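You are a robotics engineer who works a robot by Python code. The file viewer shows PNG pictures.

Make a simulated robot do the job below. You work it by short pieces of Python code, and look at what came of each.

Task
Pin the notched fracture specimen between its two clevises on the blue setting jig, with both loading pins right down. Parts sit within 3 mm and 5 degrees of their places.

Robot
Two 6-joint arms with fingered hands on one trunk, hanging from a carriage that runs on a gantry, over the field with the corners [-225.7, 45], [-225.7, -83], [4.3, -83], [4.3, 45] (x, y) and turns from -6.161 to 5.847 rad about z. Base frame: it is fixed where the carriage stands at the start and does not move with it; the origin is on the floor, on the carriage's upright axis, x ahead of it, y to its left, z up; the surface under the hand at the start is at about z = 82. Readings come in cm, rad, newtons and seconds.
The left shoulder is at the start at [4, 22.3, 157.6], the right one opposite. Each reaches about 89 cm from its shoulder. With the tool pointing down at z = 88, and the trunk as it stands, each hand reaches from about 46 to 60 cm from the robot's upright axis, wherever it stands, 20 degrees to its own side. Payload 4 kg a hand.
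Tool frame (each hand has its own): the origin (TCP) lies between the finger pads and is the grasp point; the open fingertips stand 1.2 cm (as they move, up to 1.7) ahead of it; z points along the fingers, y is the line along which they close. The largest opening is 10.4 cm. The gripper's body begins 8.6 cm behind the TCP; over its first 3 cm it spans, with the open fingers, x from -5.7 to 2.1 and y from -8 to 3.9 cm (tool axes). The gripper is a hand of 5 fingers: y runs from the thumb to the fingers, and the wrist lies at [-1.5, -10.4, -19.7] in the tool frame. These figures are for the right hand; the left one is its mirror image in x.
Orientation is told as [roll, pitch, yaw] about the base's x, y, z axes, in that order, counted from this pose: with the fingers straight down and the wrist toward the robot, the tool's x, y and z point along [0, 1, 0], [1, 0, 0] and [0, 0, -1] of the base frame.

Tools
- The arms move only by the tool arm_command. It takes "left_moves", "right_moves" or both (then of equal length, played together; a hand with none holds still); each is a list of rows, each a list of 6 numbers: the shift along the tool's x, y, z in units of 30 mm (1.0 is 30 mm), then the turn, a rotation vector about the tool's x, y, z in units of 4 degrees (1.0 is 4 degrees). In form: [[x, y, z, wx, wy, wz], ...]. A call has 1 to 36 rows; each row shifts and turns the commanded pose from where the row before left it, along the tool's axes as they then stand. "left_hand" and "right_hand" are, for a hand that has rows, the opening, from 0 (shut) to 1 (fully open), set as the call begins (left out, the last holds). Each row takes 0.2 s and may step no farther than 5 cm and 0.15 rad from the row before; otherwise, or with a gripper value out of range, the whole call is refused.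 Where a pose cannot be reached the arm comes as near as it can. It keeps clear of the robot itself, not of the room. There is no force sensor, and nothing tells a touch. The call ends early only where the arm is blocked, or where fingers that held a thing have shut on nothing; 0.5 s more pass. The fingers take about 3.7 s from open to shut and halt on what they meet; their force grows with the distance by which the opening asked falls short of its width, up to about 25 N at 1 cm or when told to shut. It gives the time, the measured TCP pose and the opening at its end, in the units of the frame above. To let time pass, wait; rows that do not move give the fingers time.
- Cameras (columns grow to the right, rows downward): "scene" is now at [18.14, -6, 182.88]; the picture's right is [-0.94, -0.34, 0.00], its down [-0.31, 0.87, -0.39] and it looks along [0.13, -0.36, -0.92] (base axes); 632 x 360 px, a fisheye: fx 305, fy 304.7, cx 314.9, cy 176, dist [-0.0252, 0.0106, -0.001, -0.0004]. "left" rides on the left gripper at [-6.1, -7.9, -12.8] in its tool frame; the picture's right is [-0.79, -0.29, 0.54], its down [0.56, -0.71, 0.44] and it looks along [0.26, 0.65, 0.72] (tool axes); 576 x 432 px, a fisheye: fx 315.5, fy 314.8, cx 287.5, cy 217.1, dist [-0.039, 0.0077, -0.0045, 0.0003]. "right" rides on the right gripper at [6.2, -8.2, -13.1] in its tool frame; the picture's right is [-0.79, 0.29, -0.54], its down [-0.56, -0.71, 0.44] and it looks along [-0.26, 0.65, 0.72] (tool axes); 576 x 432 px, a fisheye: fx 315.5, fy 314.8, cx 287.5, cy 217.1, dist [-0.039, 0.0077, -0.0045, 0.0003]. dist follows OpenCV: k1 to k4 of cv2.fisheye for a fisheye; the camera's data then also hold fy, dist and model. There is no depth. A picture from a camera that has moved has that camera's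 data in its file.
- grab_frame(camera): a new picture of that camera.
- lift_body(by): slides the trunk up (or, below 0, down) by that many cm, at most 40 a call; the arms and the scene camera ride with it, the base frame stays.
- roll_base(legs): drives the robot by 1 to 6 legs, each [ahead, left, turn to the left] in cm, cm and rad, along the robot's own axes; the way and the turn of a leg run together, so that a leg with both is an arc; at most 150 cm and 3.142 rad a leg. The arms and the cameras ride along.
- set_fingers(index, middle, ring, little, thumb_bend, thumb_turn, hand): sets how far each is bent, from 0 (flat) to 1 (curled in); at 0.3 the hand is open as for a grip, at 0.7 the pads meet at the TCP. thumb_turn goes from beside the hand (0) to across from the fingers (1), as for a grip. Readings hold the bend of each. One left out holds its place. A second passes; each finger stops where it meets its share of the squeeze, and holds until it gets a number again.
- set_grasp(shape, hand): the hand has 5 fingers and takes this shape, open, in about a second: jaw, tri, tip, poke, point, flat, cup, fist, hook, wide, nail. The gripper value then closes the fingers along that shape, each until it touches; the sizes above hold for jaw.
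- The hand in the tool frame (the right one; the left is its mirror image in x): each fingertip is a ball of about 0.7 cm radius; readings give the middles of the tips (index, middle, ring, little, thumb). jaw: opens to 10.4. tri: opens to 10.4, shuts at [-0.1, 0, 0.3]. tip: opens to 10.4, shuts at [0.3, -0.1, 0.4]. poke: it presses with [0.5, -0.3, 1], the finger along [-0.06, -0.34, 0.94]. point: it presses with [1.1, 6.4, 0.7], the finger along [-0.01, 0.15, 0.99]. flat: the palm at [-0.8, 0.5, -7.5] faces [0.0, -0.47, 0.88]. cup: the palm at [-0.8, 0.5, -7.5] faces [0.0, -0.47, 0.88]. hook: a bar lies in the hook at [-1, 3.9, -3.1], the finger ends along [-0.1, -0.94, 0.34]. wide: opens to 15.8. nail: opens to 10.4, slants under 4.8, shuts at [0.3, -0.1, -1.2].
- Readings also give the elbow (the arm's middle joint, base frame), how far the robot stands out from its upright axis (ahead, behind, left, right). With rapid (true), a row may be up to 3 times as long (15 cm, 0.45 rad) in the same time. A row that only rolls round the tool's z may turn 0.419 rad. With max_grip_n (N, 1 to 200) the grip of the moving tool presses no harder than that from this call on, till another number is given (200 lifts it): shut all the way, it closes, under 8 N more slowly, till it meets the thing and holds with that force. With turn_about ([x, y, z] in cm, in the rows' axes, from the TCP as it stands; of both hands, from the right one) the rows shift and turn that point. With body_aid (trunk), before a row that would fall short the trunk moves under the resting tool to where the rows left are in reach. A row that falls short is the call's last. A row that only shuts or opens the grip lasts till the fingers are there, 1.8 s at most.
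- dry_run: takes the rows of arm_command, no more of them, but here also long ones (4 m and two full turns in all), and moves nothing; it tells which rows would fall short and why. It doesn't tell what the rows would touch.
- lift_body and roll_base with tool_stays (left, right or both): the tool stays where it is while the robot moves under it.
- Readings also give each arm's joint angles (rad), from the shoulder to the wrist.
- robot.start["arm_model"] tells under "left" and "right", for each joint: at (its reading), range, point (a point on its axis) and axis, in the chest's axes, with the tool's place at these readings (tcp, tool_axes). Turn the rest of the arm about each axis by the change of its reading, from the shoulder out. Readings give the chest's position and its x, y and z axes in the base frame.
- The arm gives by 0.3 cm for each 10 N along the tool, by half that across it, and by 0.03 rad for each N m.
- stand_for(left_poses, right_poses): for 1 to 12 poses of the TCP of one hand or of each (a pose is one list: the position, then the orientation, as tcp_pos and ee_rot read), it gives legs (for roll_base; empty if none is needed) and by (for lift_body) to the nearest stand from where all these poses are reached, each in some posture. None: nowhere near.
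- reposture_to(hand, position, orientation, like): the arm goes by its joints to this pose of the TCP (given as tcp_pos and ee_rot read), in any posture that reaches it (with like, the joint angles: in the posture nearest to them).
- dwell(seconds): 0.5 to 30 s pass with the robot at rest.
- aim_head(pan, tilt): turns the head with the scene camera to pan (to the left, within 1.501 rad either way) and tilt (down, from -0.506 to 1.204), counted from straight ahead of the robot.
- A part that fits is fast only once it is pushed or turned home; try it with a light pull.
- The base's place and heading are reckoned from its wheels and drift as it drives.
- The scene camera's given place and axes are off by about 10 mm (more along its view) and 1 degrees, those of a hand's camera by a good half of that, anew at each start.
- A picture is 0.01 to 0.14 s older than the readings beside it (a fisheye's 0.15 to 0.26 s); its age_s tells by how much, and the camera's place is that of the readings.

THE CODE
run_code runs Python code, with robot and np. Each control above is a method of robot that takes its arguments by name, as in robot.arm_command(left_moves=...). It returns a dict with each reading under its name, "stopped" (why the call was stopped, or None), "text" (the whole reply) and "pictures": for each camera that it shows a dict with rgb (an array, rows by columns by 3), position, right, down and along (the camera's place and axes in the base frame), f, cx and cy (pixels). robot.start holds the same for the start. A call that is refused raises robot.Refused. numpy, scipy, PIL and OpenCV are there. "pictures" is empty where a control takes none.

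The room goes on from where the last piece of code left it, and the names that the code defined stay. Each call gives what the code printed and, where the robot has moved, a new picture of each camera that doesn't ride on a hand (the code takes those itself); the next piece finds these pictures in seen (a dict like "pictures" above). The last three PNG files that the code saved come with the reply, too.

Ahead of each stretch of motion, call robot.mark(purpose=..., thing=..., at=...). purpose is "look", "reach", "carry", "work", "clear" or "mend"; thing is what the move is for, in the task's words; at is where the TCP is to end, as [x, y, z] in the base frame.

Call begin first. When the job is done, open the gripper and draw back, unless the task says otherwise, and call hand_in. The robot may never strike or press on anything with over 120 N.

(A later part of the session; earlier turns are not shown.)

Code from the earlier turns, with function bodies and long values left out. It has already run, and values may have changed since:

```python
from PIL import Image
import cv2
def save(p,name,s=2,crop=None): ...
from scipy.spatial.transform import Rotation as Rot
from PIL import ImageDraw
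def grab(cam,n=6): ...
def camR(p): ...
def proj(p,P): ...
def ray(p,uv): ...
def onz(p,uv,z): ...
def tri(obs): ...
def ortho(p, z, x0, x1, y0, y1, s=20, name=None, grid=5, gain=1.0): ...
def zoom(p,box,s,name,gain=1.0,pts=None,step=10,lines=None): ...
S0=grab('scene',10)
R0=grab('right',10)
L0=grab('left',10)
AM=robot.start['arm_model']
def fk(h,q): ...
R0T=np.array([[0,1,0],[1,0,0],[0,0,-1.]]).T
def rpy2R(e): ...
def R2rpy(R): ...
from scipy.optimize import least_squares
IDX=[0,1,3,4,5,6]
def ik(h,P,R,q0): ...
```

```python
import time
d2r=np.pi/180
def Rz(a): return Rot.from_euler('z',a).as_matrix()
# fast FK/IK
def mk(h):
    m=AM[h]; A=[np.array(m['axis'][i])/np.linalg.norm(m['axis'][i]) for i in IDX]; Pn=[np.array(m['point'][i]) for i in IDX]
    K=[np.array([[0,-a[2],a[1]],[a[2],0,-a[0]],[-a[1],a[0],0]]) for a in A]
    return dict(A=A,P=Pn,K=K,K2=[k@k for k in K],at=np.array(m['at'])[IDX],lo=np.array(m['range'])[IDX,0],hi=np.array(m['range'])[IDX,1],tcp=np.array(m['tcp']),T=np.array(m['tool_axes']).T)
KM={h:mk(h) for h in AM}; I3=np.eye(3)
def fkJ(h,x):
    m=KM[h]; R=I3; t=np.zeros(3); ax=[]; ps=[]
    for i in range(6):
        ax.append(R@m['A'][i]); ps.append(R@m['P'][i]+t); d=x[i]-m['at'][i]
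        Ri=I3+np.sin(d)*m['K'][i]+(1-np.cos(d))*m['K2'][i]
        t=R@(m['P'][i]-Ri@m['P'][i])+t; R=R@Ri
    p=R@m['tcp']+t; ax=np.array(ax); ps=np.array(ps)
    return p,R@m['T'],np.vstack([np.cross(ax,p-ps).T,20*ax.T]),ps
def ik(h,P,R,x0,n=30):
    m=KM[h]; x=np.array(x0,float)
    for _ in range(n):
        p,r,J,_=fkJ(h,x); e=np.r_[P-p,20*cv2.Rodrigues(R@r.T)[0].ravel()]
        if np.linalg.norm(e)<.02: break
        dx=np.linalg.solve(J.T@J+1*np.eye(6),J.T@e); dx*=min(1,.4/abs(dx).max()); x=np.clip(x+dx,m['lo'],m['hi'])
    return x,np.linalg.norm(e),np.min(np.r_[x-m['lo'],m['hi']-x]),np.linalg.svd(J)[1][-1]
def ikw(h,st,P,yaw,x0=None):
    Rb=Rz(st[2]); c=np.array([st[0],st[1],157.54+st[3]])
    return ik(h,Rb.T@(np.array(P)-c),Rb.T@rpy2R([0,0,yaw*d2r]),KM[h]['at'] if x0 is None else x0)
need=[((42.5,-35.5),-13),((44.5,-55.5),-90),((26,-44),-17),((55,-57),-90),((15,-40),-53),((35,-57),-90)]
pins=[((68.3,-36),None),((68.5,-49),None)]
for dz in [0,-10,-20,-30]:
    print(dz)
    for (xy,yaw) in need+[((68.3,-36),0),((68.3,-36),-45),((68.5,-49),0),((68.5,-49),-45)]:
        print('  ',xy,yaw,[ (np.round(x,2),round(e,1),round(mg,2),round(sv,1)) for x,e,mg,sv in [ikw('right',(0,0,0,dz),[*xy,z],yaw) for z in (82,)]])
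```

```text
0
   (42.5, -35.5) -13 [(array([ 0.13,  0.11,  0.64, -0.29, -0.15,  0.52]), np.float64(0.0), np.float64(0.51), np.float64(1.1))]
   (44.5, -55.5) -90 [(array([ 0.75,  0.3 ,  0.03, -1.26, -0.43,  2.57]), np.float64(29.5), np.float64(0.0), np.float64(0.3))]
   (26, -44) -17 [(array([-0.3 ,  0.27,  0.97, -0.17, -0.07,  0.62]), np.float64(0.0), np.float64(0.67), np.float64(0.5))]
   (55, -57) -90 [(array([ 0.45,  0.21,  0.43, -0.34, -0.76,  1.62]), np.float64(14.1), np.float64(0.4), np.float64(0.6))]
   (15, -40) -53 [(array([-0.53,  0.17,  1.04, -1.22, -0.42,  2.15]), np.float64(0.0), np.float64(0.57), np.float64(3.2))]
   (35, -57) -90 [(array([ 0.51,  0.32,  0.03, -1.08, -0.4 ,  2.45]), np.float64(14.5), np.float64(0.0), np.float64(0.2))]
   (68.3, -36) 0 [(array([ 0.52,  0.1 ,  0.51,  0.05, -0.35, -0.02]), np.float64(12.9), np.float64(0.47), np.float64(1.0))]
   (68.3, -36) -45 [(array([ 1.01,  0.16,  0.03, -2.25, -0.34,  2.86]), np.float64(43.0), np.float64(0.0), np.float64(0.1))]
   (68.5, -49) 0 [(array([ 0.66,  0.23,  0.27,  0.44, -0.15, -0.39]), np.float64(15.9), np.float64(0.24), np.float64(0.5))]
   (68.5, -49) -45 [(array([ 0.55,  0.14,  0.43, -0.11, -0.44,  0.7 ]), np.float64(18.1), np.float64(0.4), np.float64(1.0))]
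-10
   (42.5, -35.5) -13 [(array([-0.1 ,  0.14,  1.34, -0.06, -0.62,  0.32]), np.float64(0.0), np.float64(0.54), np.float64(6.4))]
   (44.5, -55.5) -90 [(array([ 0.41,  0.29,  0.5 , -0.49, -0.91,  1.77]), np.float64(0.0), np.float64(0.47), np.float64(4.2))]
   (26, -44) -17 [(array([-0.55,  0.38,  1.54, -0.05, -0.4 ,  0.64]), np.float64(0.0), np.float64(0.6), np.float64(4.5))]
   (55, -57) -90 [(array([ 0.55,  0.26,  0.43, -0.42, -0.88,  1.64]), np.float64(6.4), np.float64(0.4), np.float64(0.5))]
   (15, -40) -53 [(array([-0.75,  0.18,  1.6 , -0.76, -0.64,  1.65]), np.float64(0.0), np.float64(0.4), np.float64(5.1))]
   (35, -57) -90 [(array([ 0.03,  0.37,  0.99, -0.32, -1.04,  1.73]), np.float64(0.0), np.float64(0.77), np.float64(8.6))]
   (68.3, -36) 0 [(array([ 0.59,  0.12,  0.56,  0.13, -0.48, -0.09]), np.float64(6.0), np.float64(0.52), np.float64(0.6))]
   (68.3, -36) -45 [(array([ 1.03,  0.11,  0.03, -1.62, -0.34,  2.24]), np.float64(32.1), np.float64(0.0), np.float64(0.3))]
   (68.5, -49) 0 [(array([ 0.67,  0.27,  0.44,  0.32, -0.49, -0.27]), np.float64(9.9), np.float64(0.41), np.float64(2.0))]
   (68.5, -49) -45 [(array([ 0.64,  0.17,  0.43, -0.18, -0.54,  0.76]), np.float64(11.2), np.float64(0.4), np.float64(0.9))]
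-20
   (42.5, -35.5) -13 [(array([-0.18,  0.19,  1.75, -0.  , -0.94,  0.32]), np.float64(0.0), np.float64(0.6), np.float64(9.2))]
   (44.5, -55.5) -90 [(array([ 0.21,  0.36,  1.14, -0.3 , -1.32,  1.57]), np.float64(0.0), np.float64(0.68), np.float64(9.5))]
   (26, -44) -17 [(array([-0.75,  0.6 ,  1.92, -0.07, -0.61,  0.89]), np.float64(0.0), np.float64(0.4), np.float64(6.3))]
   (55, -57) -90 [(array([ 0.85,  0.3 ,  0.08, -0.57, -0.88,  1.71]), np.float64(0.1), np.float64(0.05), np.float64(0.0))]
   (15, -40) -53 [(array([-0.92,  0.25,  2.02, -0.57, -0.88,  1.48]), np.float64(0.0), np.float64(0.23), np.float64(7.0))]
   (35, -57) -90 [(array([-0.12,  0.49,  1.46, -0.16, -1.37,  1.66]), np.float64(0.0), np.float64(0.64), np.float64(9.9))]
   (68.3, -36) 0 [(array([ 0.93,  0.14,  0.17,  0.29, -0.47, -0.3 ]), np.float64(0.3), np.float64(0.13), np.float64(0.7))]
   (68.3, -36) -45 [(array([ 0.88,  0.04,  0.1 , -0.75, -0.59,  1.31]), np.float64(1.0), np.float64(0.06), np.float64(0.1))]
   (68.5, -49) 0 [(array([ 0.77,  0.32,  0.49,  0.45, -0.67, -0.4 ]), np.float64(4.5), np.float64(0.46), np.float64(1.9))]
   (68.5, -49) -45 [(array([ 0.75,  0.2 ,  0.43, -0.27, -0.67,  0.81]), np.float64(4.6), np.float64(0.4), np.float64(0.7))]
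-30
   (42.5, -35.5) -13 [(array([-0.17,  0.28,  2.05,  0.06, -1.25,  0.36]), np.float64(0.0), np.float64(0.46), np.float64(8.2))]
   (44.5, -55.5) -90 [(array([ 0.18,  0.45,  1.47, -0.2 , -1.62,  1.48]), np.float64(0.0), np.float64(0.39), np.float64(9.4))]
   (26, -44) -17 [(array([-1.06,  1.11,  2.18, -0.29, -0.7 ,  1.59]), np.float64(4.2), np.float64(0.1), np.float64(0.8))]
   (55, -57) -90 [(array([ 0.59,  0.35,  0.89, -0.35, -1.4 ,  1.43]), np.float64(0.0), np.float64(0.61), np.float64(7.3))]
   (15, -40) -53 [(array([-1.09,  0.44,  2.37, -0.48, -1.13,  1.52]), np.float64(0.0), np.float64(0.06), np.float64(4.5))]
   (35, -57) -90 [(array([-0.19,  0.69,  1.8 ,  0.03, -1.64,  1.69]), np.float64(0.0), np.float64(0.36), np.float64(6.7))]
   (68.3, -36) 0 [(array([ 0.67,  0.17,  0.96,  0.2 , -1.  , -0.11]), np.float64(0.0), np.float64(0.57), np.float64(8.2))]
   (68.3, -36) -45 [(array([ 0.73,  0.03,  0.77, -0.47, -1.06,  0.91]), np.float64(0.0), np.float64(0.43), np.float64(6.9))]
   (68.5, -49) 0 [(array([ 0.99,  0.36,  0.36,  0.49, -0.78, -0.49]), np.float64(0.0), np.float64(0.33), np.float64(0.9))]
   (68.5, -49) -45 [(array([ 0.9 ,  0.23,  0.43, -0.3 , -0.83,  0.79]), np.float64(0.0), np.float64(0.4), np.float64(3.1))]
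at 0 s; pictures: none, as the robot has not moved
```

```python
def ikw(h,st,P,yaw,x0=None):
    Rb=Rz(st[2]); c=np.array([st[0],st[1],157.54+st[3]])
    if x0 is None: x0=[0,0.3,1.4,-0.2,-1.1,(st[2]-yaw*d2r)]
    return ik(h,Rb.T@(np.array(P)-c),Rb.T@rpy2R([0,0,yaw*d2r]),x0,20)
need2=need+[((68.3,-36),-45),((68.5,-49),-45)]
def score(st,nd=need2,v=False):
    s=99
    for xy,yaw in nd:
        for z in (82,94):
            if xy[0]>60 and z==82: z=85
            x,e,mg,sv=ikw('right',st,[*xy,z],yaw)
            if v: print(xy,yaw,z,np.round(x,2),round(e,2),round(mg,2),round(sv,1))
            s=min(s,mg*20,sv) if e<.1 else min(s,-e)
            if s<1 and not v: return s
    return s
t=time.time(); res=[]
for bx in (0,3.5):
  for by in (-20,-15,-10,-5,0):
    for hd in (0,-.25,-.5,-.75,-1.0):
      for dz in (-15,-20,-25,-30):
        res.append((round(score((bx,by,hd,dz)),1),bx,by,hd,dz))
res.sort(reverse=True); print(res[:25],time.time()-t)
score(res[0][1:],v=True)
```

```text
[(np.float64(1.0), 3.5, 0, -0.5, -15), (np.float64(0.9), 3.5, -10, 0, -15), (np.float64(0.9), 3.5, -10, 0, -20), (np.float64(0.9), 3.5, -10, -0.25, -20), (np.float64(0.8), 3.5, 0, 0, -30), (np.float64(0.8), 3.5, -15, 0, -25), (np.float64(0.8), 0, 0, -0.5, -15), (np.float64(0.8), 0, -5, 0, -20), (np.float64(0.8), 0, -5, -0.25, -30), (np.float64(0.7), 3.5, -5, -0.5, -15), (np.float64(0.6), 3.5, -5, -0.25, -30), (np.float64(0.6), 0, -5, -0.5, -15), (np.float64(0.5), 3.5, 0, -0.5, -30), (np.float64(0.5), 3.5, -20, 0, -15), (np.float64(0.4), 0, -15, 0, -30), (np.float64(0.3), 3.5, -15, 0, -15), (np.float64(0.3), 0, 0, -0.5, -30), (np.float64(0.1), 3.5, 0, -0.5, -20), (np.float64(0.1), 3.5, -5, -0.25, -20), (np.float64(0.1), 0, -5, 0, -30), (np.float64(0.0), 0, 0, -0.5, -20), (np.float64(0.0), 0, -10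, 0, -15), (np.float64(0.0), 0, -10, -0.25, -25), (np.float64(-0.1), 0, -15, 0, -20), (np.float64(-0.2), 0, -5, -0.25, -25)] 0.5086133480072021
(42.5, -35.5) -13 82 [ 0.13 -0.26  1.29 -0.09 -0.8  -0.28] 0.0 0.14 7.8
(42.5, -35.5) -13 94 [ 0.12 -0.35  1.69 -0.16 -1.18 -0.33] 0.01 0.05 9.7
(44.5, -55.5) -90 82 [ 0.86 -0.07  0.03 -1.02 -0.74  1.88] 5.83 0.0 0.2
(44.5, -55.5) -90 94 [ 0.58 -0.12  0.91 -0.72 -1.26  1.27] 0.0 0.28 8.2
(26, -44) -17 82 [-0.19  0.09  1.68  0.24 -0.85 -0.26] 0.0 0.49 8.8
(26, -44) -17 94 [-0.21  0.13  2.07  0.22 -1.21 -0.14] 0.0 0.45 8.4
(55, -57) -90 82 [ 1.21 -0.09  0.03 -1.25 -0.61  2.23] 29.55 0.0 0.3
(55, -57) -90 94 [ 1.07 -0.13  0.03 -0.87 -0.88  1.69] 4.93 0.0 0.0
(15, -40) -53 82 [-0.51 -0.05  1.8  -0.42 -0.72  0.63] 0.0 0.35 6.7
(15, -40) -53 94 [-0.55 -0.1   2.24 -0.33 -1.08  0.41] 0.02 0.28 8.0
(35, -57) -90 82 [ 0.37 -0.01  0.85 -0.7  -1.    1.4 ] 0.02 0.39 7.3
(35, -57) -90 94 [ 0.32 -0.02  1.33 -0.6  -1.35  1.12] 0.0 0.38 10.4
(68.3, -36) -45 85 [ 1.22 -0.31  0.03 -1.6  -0.4   2.03] 30.93 0.0 0.4
(68.3, -36) -45 94 [ 1.23 -0.38  0.03 -1.1  -0.52  1.49] 23.34 0.0 0.2
(68.5, -49) -45 85 [ 1.28 -0.15  0.03 -1.73 -0.3   2.04] 42.95 0.0 0.3
(68.5, -49) -45 94 [ 0.88 -0.23  0.43 -0.52 -0.71  0.69] 6.83 0.17 0.3
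at 0 s; pictures: none, as the robot has not moved
```

```python
def sc1(st,xy,yaw,zs=(82,92)):
    s=99
    for z in zs:
        x,e,mg,sv=ikw('right',st,[*xy,z],yaw); s=min(s,mg*25,sv) if e<.1 else min(s,-e)
    return s
need3=[((42.5,-35.5),-13,(81,92)),((44.5,-55.5),-90,(83,92)),((26,-44),-17,(82,92)),((54,-57),-90,(83,92)),((15,-40),-53,(82,92)),((36,-57),-90,(83,92)),((68.3,-36),-45,(86,95)),((68.5,-49),-45,(86,95)),((46,-57),-90,(87,97))]
DZ=(-10,-15,-20,-25,-30)
res=[]
for bx in (-5,0,3.5):
  for by in (-30,-25,-20,-15,-10,-5,0):
    for hd in (.75,.5,.25,0,-.25,-.5):
        T=np.array([[sc1((bx,by,hd,dz),*n) for dz in DZ] for n in need3])
        res.append((round(T.max(1).min(),1),round(T.min(0).max(),1),bx,by,hd,T))
res.sort(key=lambda r:-r[0])
for r in res[:4]: print(r[:5]); print(np.round(r[5],1))
res.sort(key=lambda r:-r[1])
for r in res[:4]: print(r[:5]); print(np.round(r[5],1))
for r in res:
    if r[2:5]==(0,0,0): print(np.round(r[5],1))
```

```text
(np.float64(5.6), np.float64(2.4), -5, -10, 0.25)
[[  5.8   7.5   8.1   6.6   4.7]
 [  7.9   8.5   5.    1.7  -1.7]
 [  4.1   5.6   2.5  -9.   -5.1]
 [ -2.8   3.9   6.9   5.8   2.8]
 [  5.8   4.5   2.9  -2.6 -11.1]
 [  9.    7.1   4.8   1.7  -4.5]
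 [-21.6  -0.8   4.7   7.2   8.5]
 [ -6.8  -2.7   2.4   6.1   7.6]
 [  8.7   6.    2.7  -0.4  -3.8]]
(np.float64(5.0), np.float64(-0.5), 0, -5, 0)
[[  5.9   7.7   8.5   7.3   5.8]
 [  6.9   9.2   8.    4.6   1.4]
 [  4.9   6.2   3.2  -2.5  -5.7]
 [ -3.1   0.5   6.    8.    6.1]
 [  5.    5.    2.7  -3.  -11.6]
 [  9.3   9.2   6.9   3.4   0. ]
 [-23.6  -7.7   4.1   6.8   8.3]
 [ -7.5  -4.1  -0.5   4.8   6.9]
 [  8.    8.9   5.6   2.4  -0.7]]
(np.float64(4.9), np.float64(0.2), 0, -10, 0)
[[  5.5   6.4   5.8   5.1   4.4]
 [  7.7   9.6   7.    3.7   0.5]
 [  5.    6.8   3.4  -0.8  -7.2]
 [ -1.6   4.    7.2   7.6   4.7]
 [  4.9   2.9   0.2  -3.5 -10.6]
 [  9.6   9.3   5.6   1.9  -2.3]
 [-20.4  -9.7   4.    6.2   6. ]
 [-26.5  -2.    2.1   6.    7.7]
 [  8.7   7.7   4.4   1.3  -2. ]]
(np.float64(4.5), np.float64(-3.2), 0, 0, 0)
[[  6.1   7.8   8.2   6.7   5.3]
 [  5.2   8.3   9.4   6.3   3.1]
 [  4.5   4.2  -3.2  -7.7 -15.5]
 [ -5.6 -10.7   3.9   6.6   8. ]
 [  5.1   3.7   1.4  -4.1 -11.7]
 [  8.8   8.8   7.1   5.1   3. ]
 [-24.8 -10.7   3.5   6.5   8.1]
 [ -9.   -5.8  -2.8   2.    5.5]
 [  6.6   8.7   7.3   4.2   1.3]]
(np.float64(4.0), np.float64(2.5), 3.5, -10, 0)
[[  5.5   6.    5.2   4.3   3.5]
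 [  8.9   9.7   6.2   2.7  -0.8]
 [  4.2   6.1   2.7  -2.3  -8.3]
 [  2.6   7.    9.    6.    3.1]
 [  4.    2.5   0.1  -4.3 -12.7]
 [  9.8   9.    5.4   1.5  -3. ]
 [-12.    4.3   6.    5.7   5.5]
 [-16.2   2.8   6.7   8.6   9.7]
 [  9.7   6.7   3.3   0.   -3.9]]
(np.float64(5.6), np.float64(2.4), -5, -10, 0.25)
[[  5.8   7.5   8.1   6.6   4.7]
 [  7.9   8.5   5.    1.7  -1.7]
 [  4.1   5.6   2.5  -9.   -5.1]
 [ -2.8   3.9   6.9   5.8   2.8]
 [  5.8   4.5   2.9  -2.6 -11.1]
 [  9.    7.1   4.8   1.7  -4.5]
 [-21.6  -0.8   4.7   7.2   8.5]
 [ -6.8  -2.7   2.4   6.1   7.6]
 [  8.7   6.    2.7  -0.4  -3.8]]
(np.float64(3.0), np.float64(0.9), -5, -15, 0.5)
[[  5.9   7.5   6.4   4.    0.6]
 [  8.    5.8   2.9  -4.2 -10.2]
 [  3.5   0.9  -5.9 -17.4 -15.6]
 [  4.9   7.4   5.9   4.    1.3]
 [  3.    1.2  -1.   -5.4  -9.6]
 [  6.8   3.6  -4.6 -10.1 -16.4]
 [ -0.1   6.3   8.5   9.5   7.5]
 [ -1.2   5.5   7.9   7.7   6.8]
 [  5.9   2.9  -4.2  -9.3 -12.4]]
(np.float64(0.7), np.float64(0.7), 3.5, -15, 0.25)
[[  5.1   6.7   6.5   3.2   0.3]
 [  9.5   5.8   2.1  -1.9  -6.7]
 [  2.7   2.5   0.8  -2.9  -8.1]
 [  7.9   7.7   4.2   0.8  -3.2]
 [  0.7  -4.5 -14.6 -22.9 -22.8]
 [  8.6   6.5   3.3   0.7  -7.7]
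 [  5.4   8.    9.4  10.3   7.9]
 [  5.4   8.2   9.7  10.1   8.3]
 [  6.3   2.7  -1.   -4.9  -1.4]]
[[  6.1   7.8   8.2   6.7   5.3]
 [  5.2   8.3   9.4   6.3   3.1]
 [  4.5   4.2  -3.2  -7.7 -15.5]
 [ -5.6 -10.7   3.9   6.6   8. ]
 [  5.1   3.7   1.4  -4.1 -11.7]
 [  8.8   8.8   7.1   5.1   3. ]
 [-24.8 -10.7   3.5   6.5   8.1]
 [ -9.   -5.8  -2.8   2.    5.5]
 [  6.6   8.7   7.3   4.2   1.3]]
at 0 s; pictures: none, as the robot has not moved
```

```python
for st in [(3.5,-10,0,-16),(3.5,-9,0.05,-16),(3,-9,0.1,-16),(3.5,-11,0,-15)]:
    print(st,np.round([sc1(st,*n) for n in need3],1))
LOG=[]
def show(r):
    global last
    last=r; LOG.append({k:v for k,v in r.items() if k!='pictures'})
    print('t',r['time'],'stop',r['stopped'],'| R',r['right_tcp_pos'],np.round(np.array(r['right_ee_rot'])/d2r,2),'gap',r['right_finger_gap'],'q',r['right_joint angles'])
robot.mark(purpose='reach',thing='notched fracture specimen',at=[33.2,-52.1,110.3])
r=robot.roll_base(legs=[[3.3,-10,0]]); show(r); print(r['text'])
R1=grab('right',10); S1=grab('scene',10); L1=grab('left',10)
save(R1,'r.png'); save(L1,'l.png')
```

```text
(3.5, -10, 0, -16) [5.9 9.  5.9 7.5 2.2 8.4 5.1 3.9 6. ]
(3.5, -9, 0.05, -16) [7.6 8.4 5.3 7.9 1.2 7.8 6.1 5.1 5.5]
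(3, -9, 0.1, -16) [7.6 7.9 3.9 8.1 0.6 7.2 6.6 5.7 5. ]
(3.5, -11, 0, -15) [5.  9.6 6.1 7.2 1.6 9.  4.3 3.1 6.6]
t 1.4 stop None | R [33.12, -51.98, 110.28] [-0.06 -0.06  0.06] gap 10.38 q [-0.887, 1.031, 0.0, 2.122, 0.061, -0.572, 0.981]
time: 1.4
left_tcp_pos: [65.1, -17.9, 102.53]
left_ee_rot: [0.002, 0.002, 0.0]
left_finger_gap: 10.37
left_shape: jaw
left_bend: [0.3, 0.3, 0.3, 0.3, 0.3, 0.98]
left_fingertips: [[-1.09, 5.9, 0.37], [0.95, 5.99, 0.36], [3.08, 5.84, -0.01], [5.51, 5.49, -1.78], [-0.07, -5.9, 0.2]]
left_joint angles: [0.984, -0.389, 0.0, 0.04, 2.368, 0.539, -2.309]
left_elbow: [35.6, -0.61, 142.22]
right_tcp_pos: [33.12, -51.98, 110.28]
right_ee_rot: [-0.001, -0.001, 0.001]
right_finger_gap: 10.38
right_shape: jaw
right_bend: [0.3, 0.3, 0.3, 0.3, 0.3, 0.98]
right_fingertips: [[1.1, 5.74, 0.33], [-0.98, 5.86, 0.43], [-3.14, 5.85, -0.05], [-5.45, 5.47, -1.77], [-0.07, -5.86, 0.2]]
right_joint angles: [-0.887, 1.031, 0.0, 2.122, 0.061, -0.572, 0.981]
right_elbow: [-4.67, -61.56, 144.12]
trunk travel left (down, up): [-74.9, 5.1]
robot x, y, heading: [3.34, -9.81, -0.001]
stands out: [69.4, 15.3, 29.5, 59.9]
chest position: [3.28, -9.83, 157.62]
chest axes: [[1.0, -0.0001, 0.0], [0.0001, 1.0, -0.0001], [0.0, 0.0001, 1.0]]
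head pan, tilt: [-1.229, 1.173]
at 1 s; pictures: scene, r.png, l.png
```

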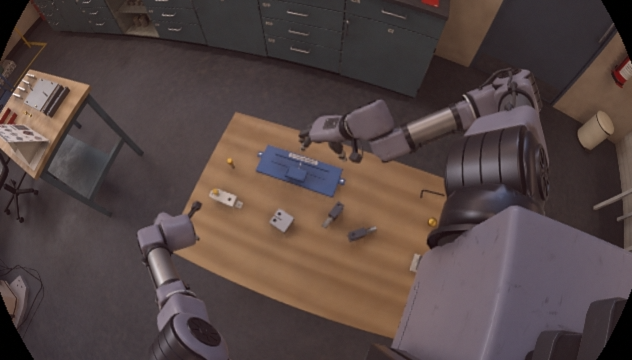

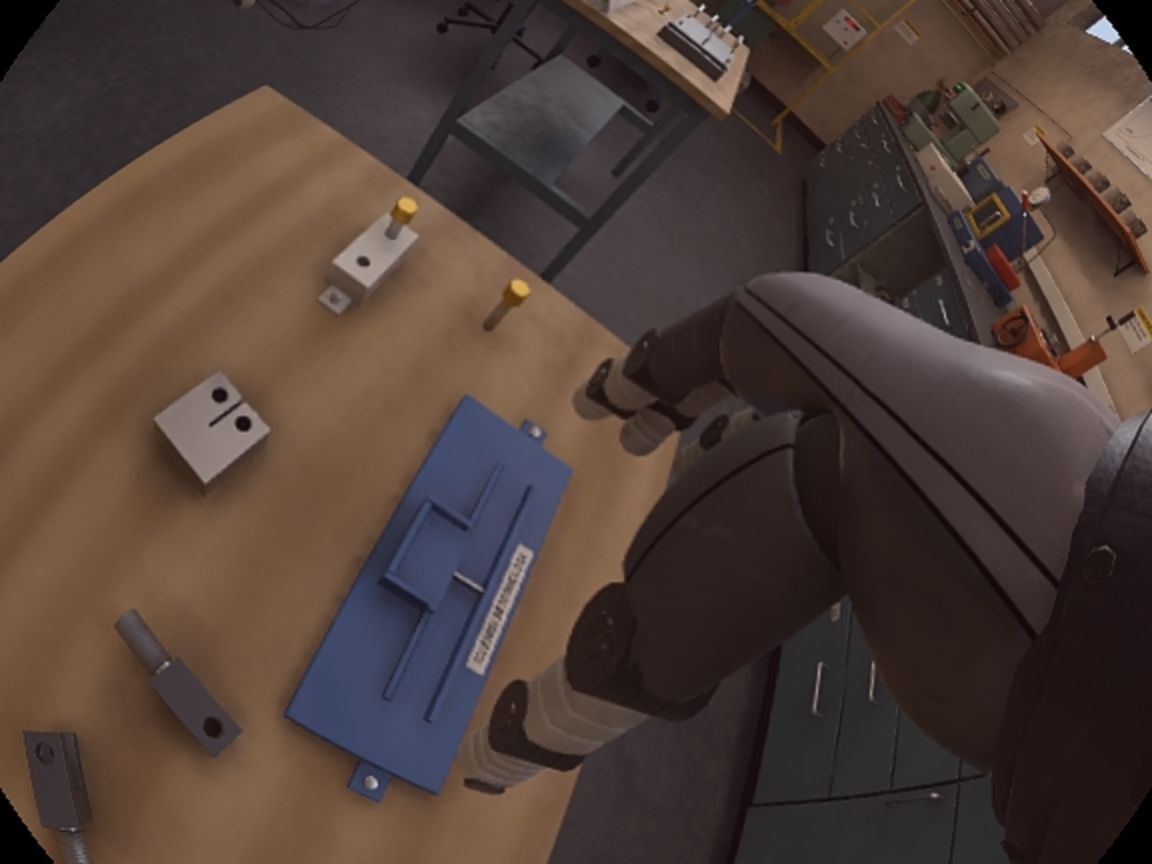

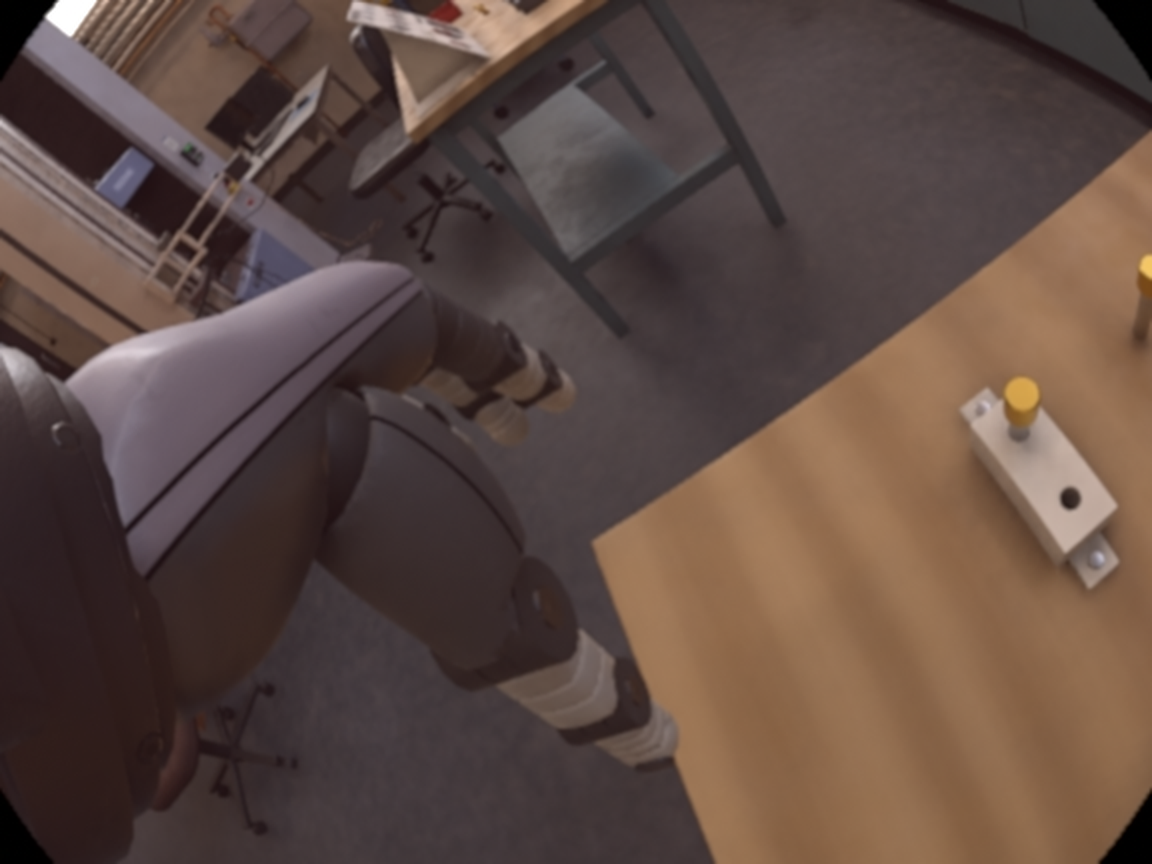

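```python
R1=grab('right',24)
zoom(R1,(180,225,280,370),9,'a.png',1.7)
im=ortho(R1,81,30,60,-65,-48,45,None,gain=1.6); im.save('b.png')
im=ortho(R1,81,37,52,-63.5,-58.5,70,None,grid=0,gain=1.4); im.rotate(180).save('c.png')
```

```text
at 1 s; pictures: a.png, b.png, c.png
```

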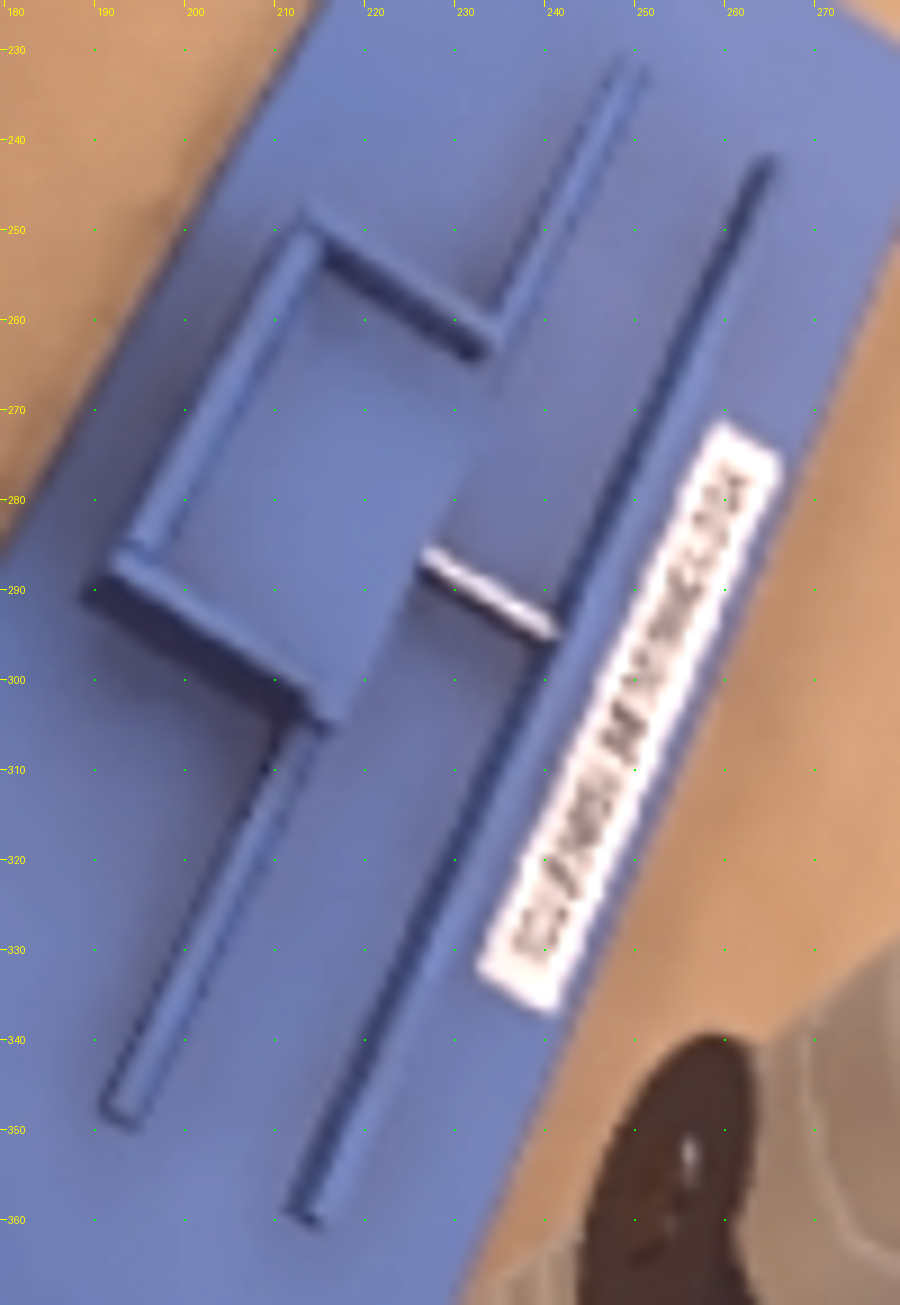

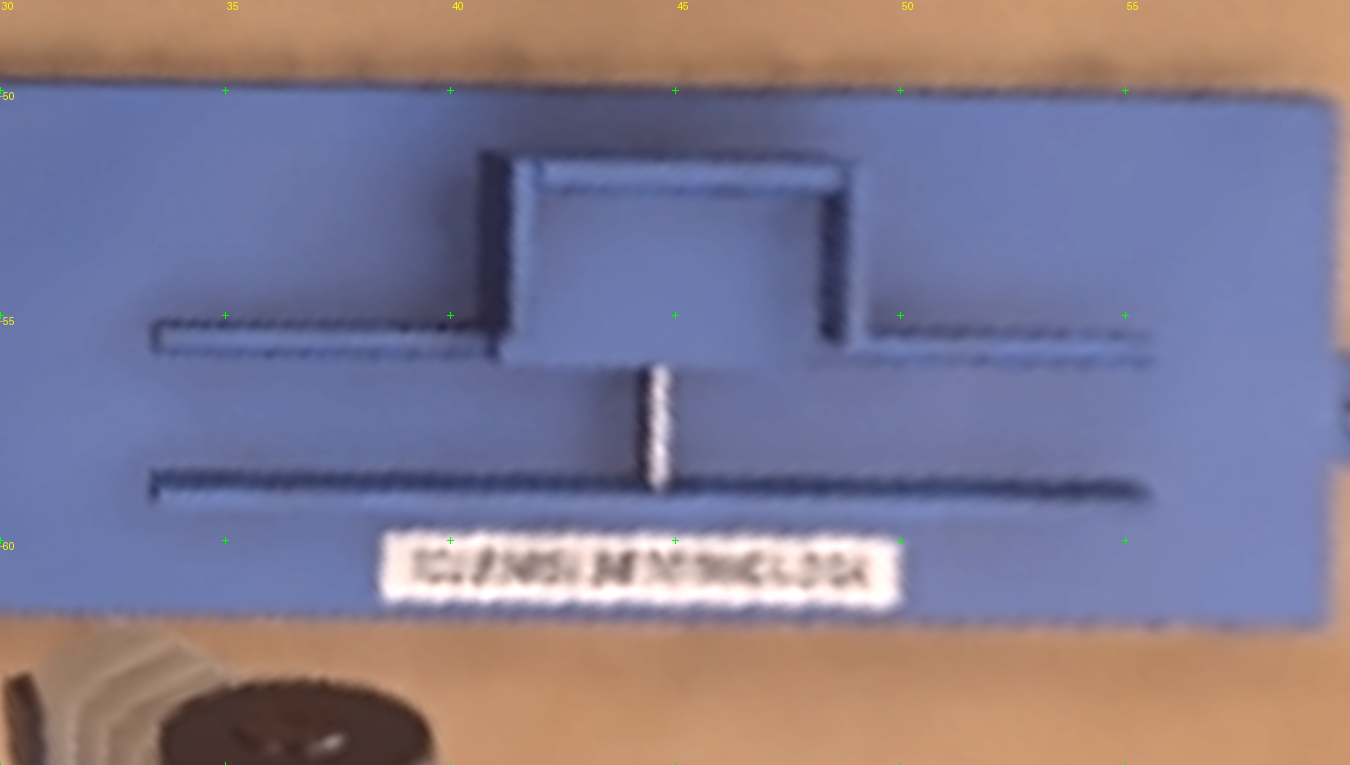

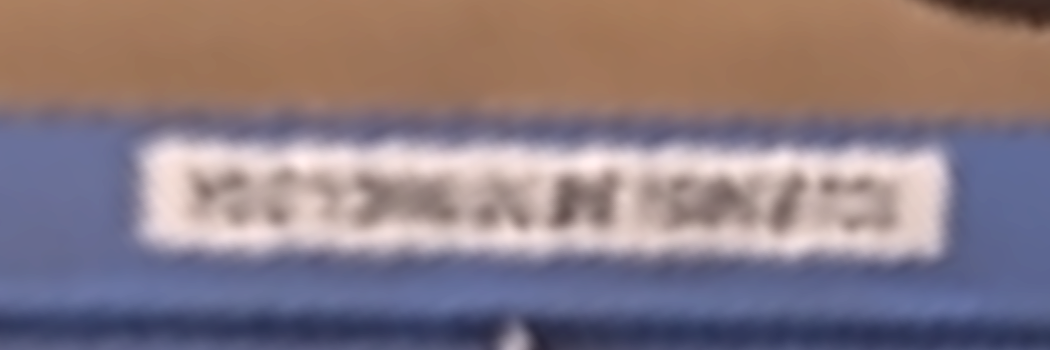

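```python
zoom(R1,(65,175,145,255),11,'a.png',1.3)
zoom(R1,(0,295,130,432),8,'b.png',1.7)
zoom(R1,(150,90,280,175),9,'c.png',1.3)
```

```text
at 1 s; pictures: a.png, b.png, c.png
```

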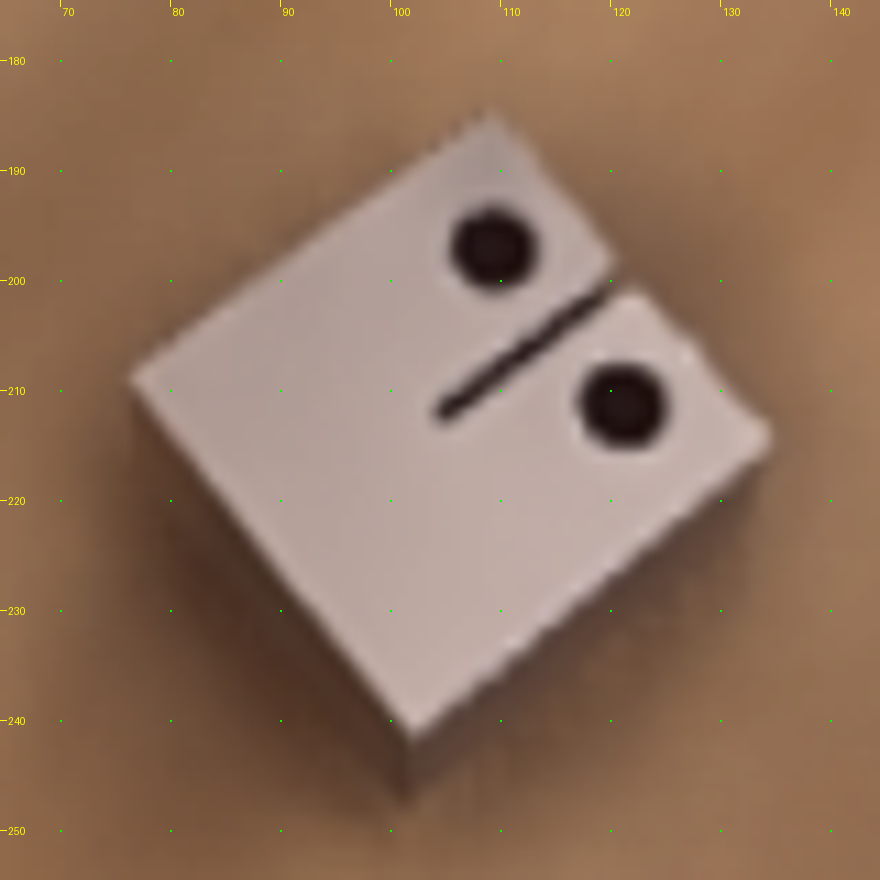

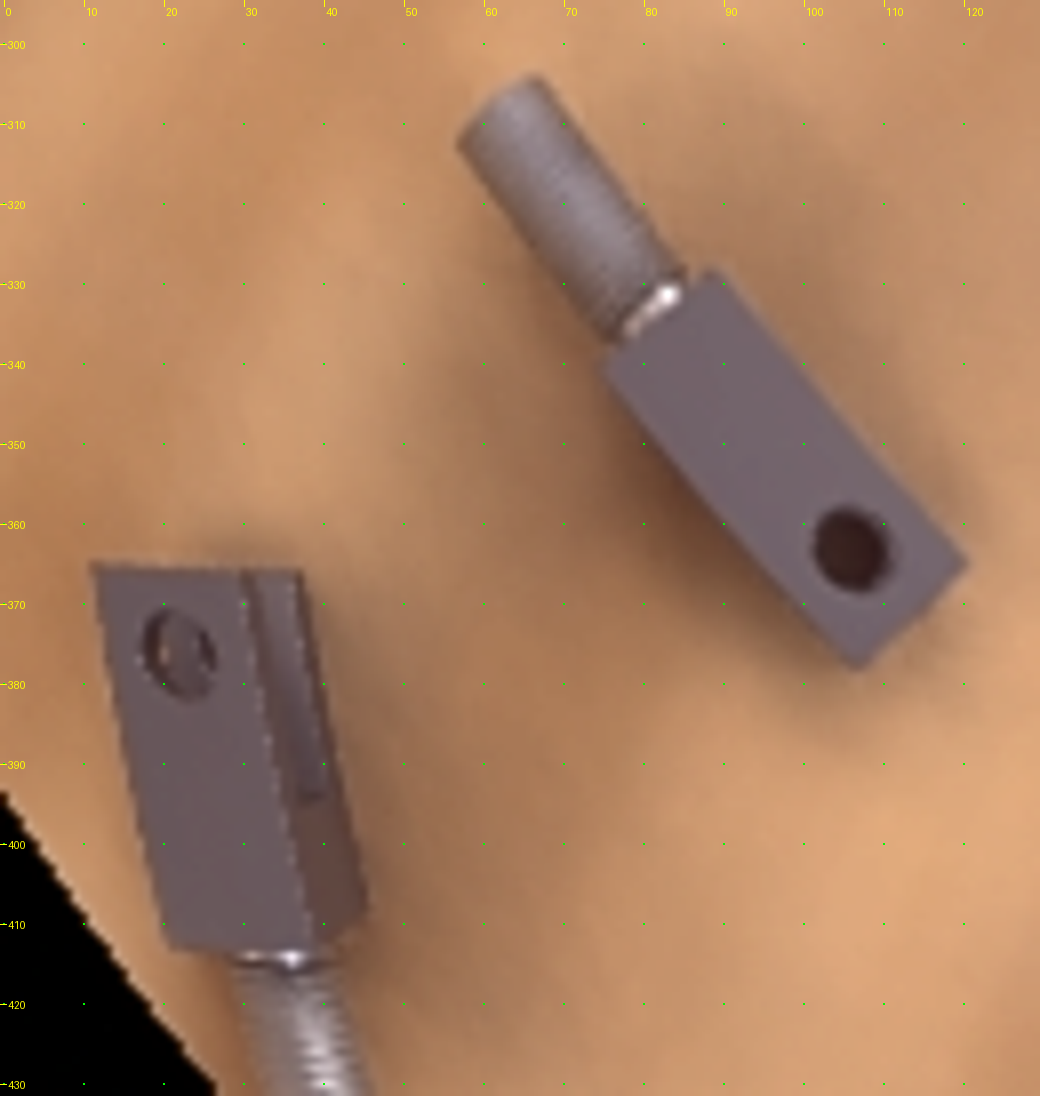

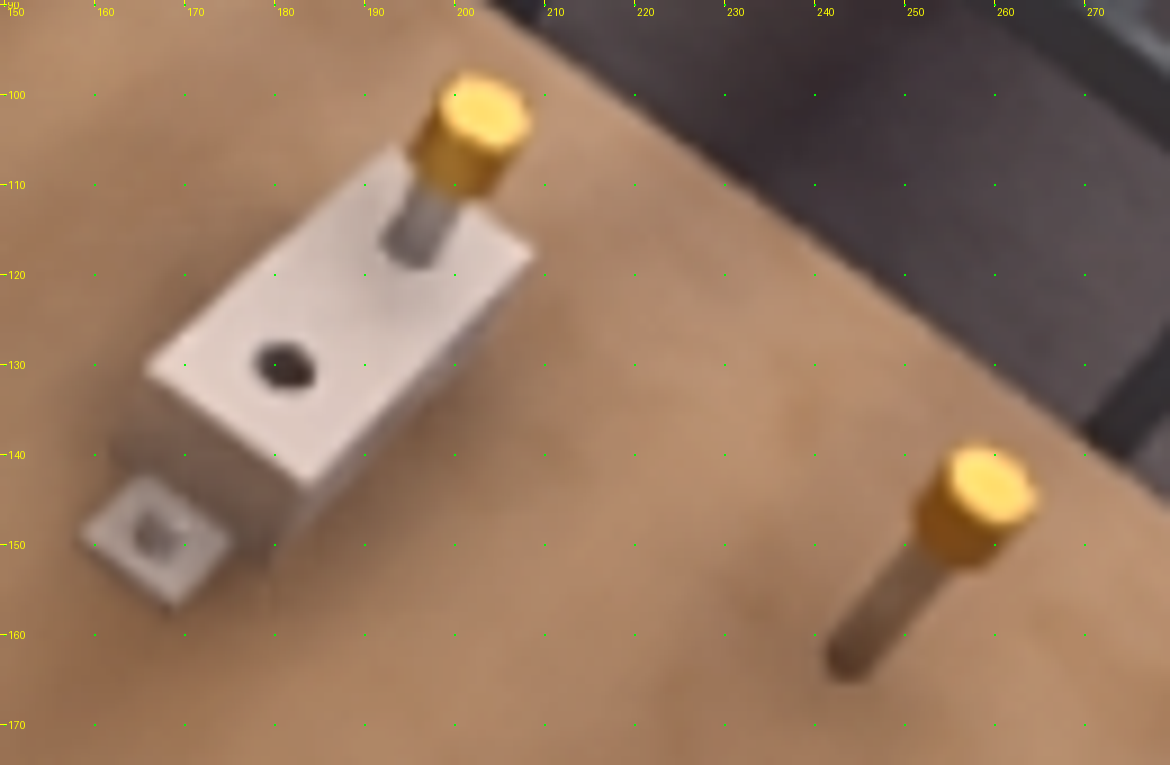

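```python
np.set_printoptions(precision=2,suppress=True,linewidth=160)
M={'sp h1':((175.4,221.3),(109.4,197.2)),'sp h2':((188.4,235.2),(121.1,211.3)),'sp c1':((143.7,233.5),(76.3,208.7)),'sp c2':((173.5,265.9),(102.1,241.7)),'sp c2b':((169.3,270.7),(101.3,247.8)),'sp c3':((201.9,238.3),(135.2,214.3)),'sp c4':((173.5,208.5),(109.3,184.5)),
'A1':((160.3,364),(74.7,340.3)),'A2':((173.6,350.5),(88.7,327.6)),'A3':((206.3,382),(120.6,364.8)),'A4':((192.6,396.1),(106.6,378.3)),'Ah':((192.3,381.8),(105.8,363.1)),
'Bh':((107.3,404.6),(21.8,376.3)),'p1':((254.7,125.5),(203.2,101.8)),'p2':((307.4,166.3),(259.6,143.2)),'p2b':((289.4,182.8),(243.8,162.8)),'hh':((233.8,152.7),(181.1,130.2)),'bolt':((255.3,398.5),(185.3,391.3))}
X={}
for k,(a,b) in M.items():
    X[k],e=tri([(R0,a),(R1,b)]); print(k,X[k],e)
def pose(h='right',r=None):
    r=r or last; return np.array(r[h+'_tcp_pos'],float),rpy2R(r[h+'_ee_rot'])
def rows_from(P0,Rr,path):
    rows=[]; P,R=P0,Rr
    for Pn,Rn in path:
        rows.append([*(R.T@(Pn-P)/3),*(Rot.from_matrix(R.T@Rn).as_rotvec()/(4*d2r))]); P,R=Pn,Rn
    return [[float(v) for v in r] for r in rows]
def line(P0,Ra,P1,Rb,n):
    w=Rot.from_matrix(Rb@Ra.T).as_rotvec(); P1=np.array(P1,float)
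    return [(P0+(P1-P0)*s,Rot.from_rotvec(w*s).as_matrix()@Ra) for s in np.arange(1,n+1)/n]
Pl,Rl=pose('left'); Pr,Rr=pose()
for tgt,yaw in [([45,8,116],0),([42,15,116],0),([45,15,118],20)]:
    lr=rows_from(Pl,Rl,line(Pl,Rl,tgt,rpy2R([0,0,yaw*d2r]),10))
    print(robot.dry_run(left_moves=lr)['text'])
rr=rows_from(Pr,Rr,line(Pr,Rr,[42,-35.5,110],rpy2R([0,0,-13*d2r]),10))
print(robot.dry_run(right_moves=rr)['text'])
```

```text
sp h1 [ 44.55 -34.6   83.55] [array([ 0.2, -0.6]), array([-0.2,  0.7])]
sp h2 [ 43.86 -37.29  83.56] [array([ 0.2, -0.7]), array([-0.2,  0.7])]
sp c1 [ 40.09 -31.82  83.46] [array([ 0.2, -0.7]), array([-0.2,  0.7])]
sp c2 [ 38.54 -37.71  83.53] [array([ 0.2, -0.8]), array([-0.2,  0.8])]
sp c2b [ 38.56 -37.65  81.13] [array([ 0.2, -0.8]), array([-0.2,  0.8])]
sp c3 [ 44.73 -39.2   83.57] [array([ 0.3, -1. ]), array([-0.3,  1. ])]
sp c4 [ 46.21 -33.28  83.48] [array([ 0.2, -0.6]), array([-0.2,  0.7])]
A1 [ 25.55 -41.69  86.05] [array([ 0.1, -0.9]), array([-0.2,  1. ])]
A2 [ 27.84 -42.41  86.18] [array([ 0.1, -0.8]), array([-0.2,  0.8])]
A3 [ 26.12 -47.56  86.33] [array([ 0.1, -0.8]), array([-0.1,  0.8])]
A4 [ 23.76 -46.84  85.77] [array([ 0.1, -0.9]), array([-0.1,  1. ])]
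Ah [ 25.36 -45.99  86.25] [array([ 0.1, -0.7]), array([-0.1,  0.7])]
Bh [ 17.85 -38.19  86.39] [array([ 0.1, -0.8]), array([-0.1,  0.8])]
p1 [ 67.31 -36.1   88.09] [array([ 0.2, -0.4]), array([-0.2,  0.4])]
p2 [ 67.45 -48.59  87.7 ] [array([ 0.2, -0.5]), array([-0.3,  0.5])]
p2b [ 67.65 -48.62  81.34] [array([ 0.2, -0.4]), array([-0.2,  0.4])]
hh [ 62.65 -35.99  83.93] [array([ 0.2, -0.5]), array([-0.2,  0.5])]
bolt [ 27.33 -56.87  81.38] [array([ 0. , -0.4]), array([-0. ,  0.4])]
left hand would fall short: row 1, 2, 3, 4, 5, 6, 7, 8, 9, 10 (row 1: joint 2, 3 at its end (1 is at the shoulder); short by 3.5 cm and 0.0 rad; no clear posture reaches the last pose from here; it does with the tool turned by [0.262, 0.0, 0.0] rad about the base axes; with body_aid the robot looks for a place from which the rows are in reach)
left fingertips at the last pose, as now bent (base frame): [[50.8, 6.8, 115.8], [50.9, 8.9, 115.7], [50.9, 11.0, 116.1], [50.5, 13.4, 117.9], [39.1, 7.9, 115.9]]
left hand would fall short: row 1, 2, 3, 4, 5, 6, 7, 8, 9, 10 (row 1: joint 2, 3 at its end (1 is at the shoulder); short by 4.2 cm and 0.0 rad; another posture of the arm reaches the last pose; with body_aid the robot looks for a place from which the rows are in reach)
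left fingertips at the last pose, as now bent (base frame): [[47.8, 13.8, 115.8], [47.9, 15.9, 115.7], [47.9, 18.0, 116.1], [47.5, 20.4, 117.9], [36.1, 14.9, 115.9]]
left hand would fall short: row 1, 2, 3, 4, 5, 6, 7, 8, 9, 10 (row 1: joint 2, 3 at its end (1 is at the shoulder); short by 4.1 cm and 0.035 rad; no clear posture reaches the last pose from here; it does with the tool turned by [-0.087, 0.244, 0.0] rad about the base axes; with body_aid the robot looks for a place from which the rows are in reach)
left fingertips at the last pose, as now bent (base frame): [[50.8, 15.8, 117.8], [50.1, 17.8, 117.7], [49.4, 19.8, 118.1], [48.2, 21.9, 119.9], [39.4, 12.9, 117.9]]
every row is in reach
right fingertips at the last pose, as now bent (base frame): [[47.9, -35.7, 109.7], [47.5, -37.8, 109.6], [47.0, -39.8, 110.0], [46.1, -42.1, 111.8], [36.3, -34.1, 109.8]]
at 1 s; pictures: scene
```

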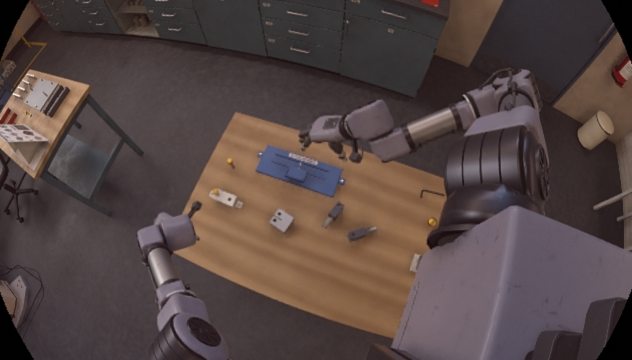

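```python
ql=np.array(last['left_joint angles'])[IDX]; ch=np.array(last['chest position'])
qe=ql+np.array([0.12,0.5,0.0,0,0,0])
p0,r0,_,_=fkJ('left',ql)
lp=[]
for s in np.arange(1,11)/10:
    p,r_,_,_=fkJ('left',ql+(qe-ql)*s); lp.append((Pl+p-p0,r_@r0.T@Rl))
print(lp[-1][0],R2rpy(lp[-1][1]))
lr=rows_from(Pl,Rl,lp); print(np.array(lr[0]))
print(robot.dry_run(left_moves=lr)['text'])
```

```text
[ 75.73  23.51 107.6 ] [ 0.22 -0.16  0.42]
[ 1.32  0.62  0.03 -0.17  0.39 -0.6 ]
every row is in reach
left fingertips at the last pose, as now bent (base frame): [[81.4, 24.8, 108.1], [80.6, 26.8, 108.5], [79.7, 28.5, 109.3], [78.2, 30.0, 111.5], [70.4, 21.1, 106.5]]
at 1 s; pictures: scene
```

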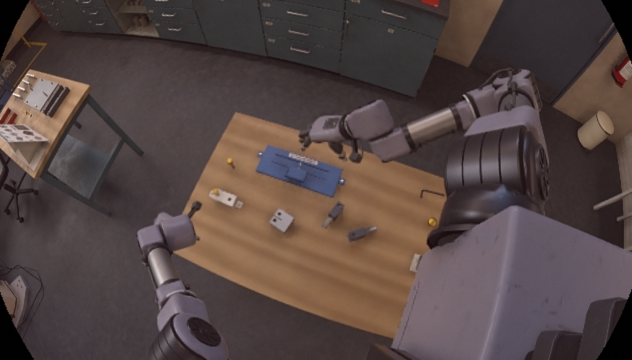

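```python
Y=lambda yaw: rpy2R([0,0,yaw*d2r])
VIEWS=[dict(p=R0,P=np.array(robot.start['right_tcp_pos']),R=rpy2R(robot.start['right_ee_rot'])),dict(p=R1,P=Pr,R=Rr)]
def snap(n=12,name='r.png'):
    p=grab('right',n); P,R=pose(); VIEWS.append(dict(p=p,P=P,R=R,rd=LOG[-1])); 
    if name: save(p,name)
    print('view',len(VIEWS)-1); return p
robot.mark(purpose='reach',thing='notched fracture specimen',at=[42.6,-35.5,92])
rr=rows_from(Pr,Rr,line(Pr,Rr,[42.6,-35.5,108],Y(-13.5),8))
r=robot.arm_command(left_moves=lr[:8],right_moves=rr); show(r); print(r['left_tcp_pos'],r['chest position'],r['pictures'].keys())
p=snap()
```

```text
t 2.3 stop None | R [35.48, -47.9, 109.8] [ 0.11 -0.06 -3.21] gap 10.38 q [-0.62, 0.627, 0.0, 2.187, 0.194, -0.894, 0.524]
[68.29, -10.98, 102.79] [3.29, -9.86, 157.62] dict_keys([])
view 2
at 2 s; pictures: scene, r.png
```

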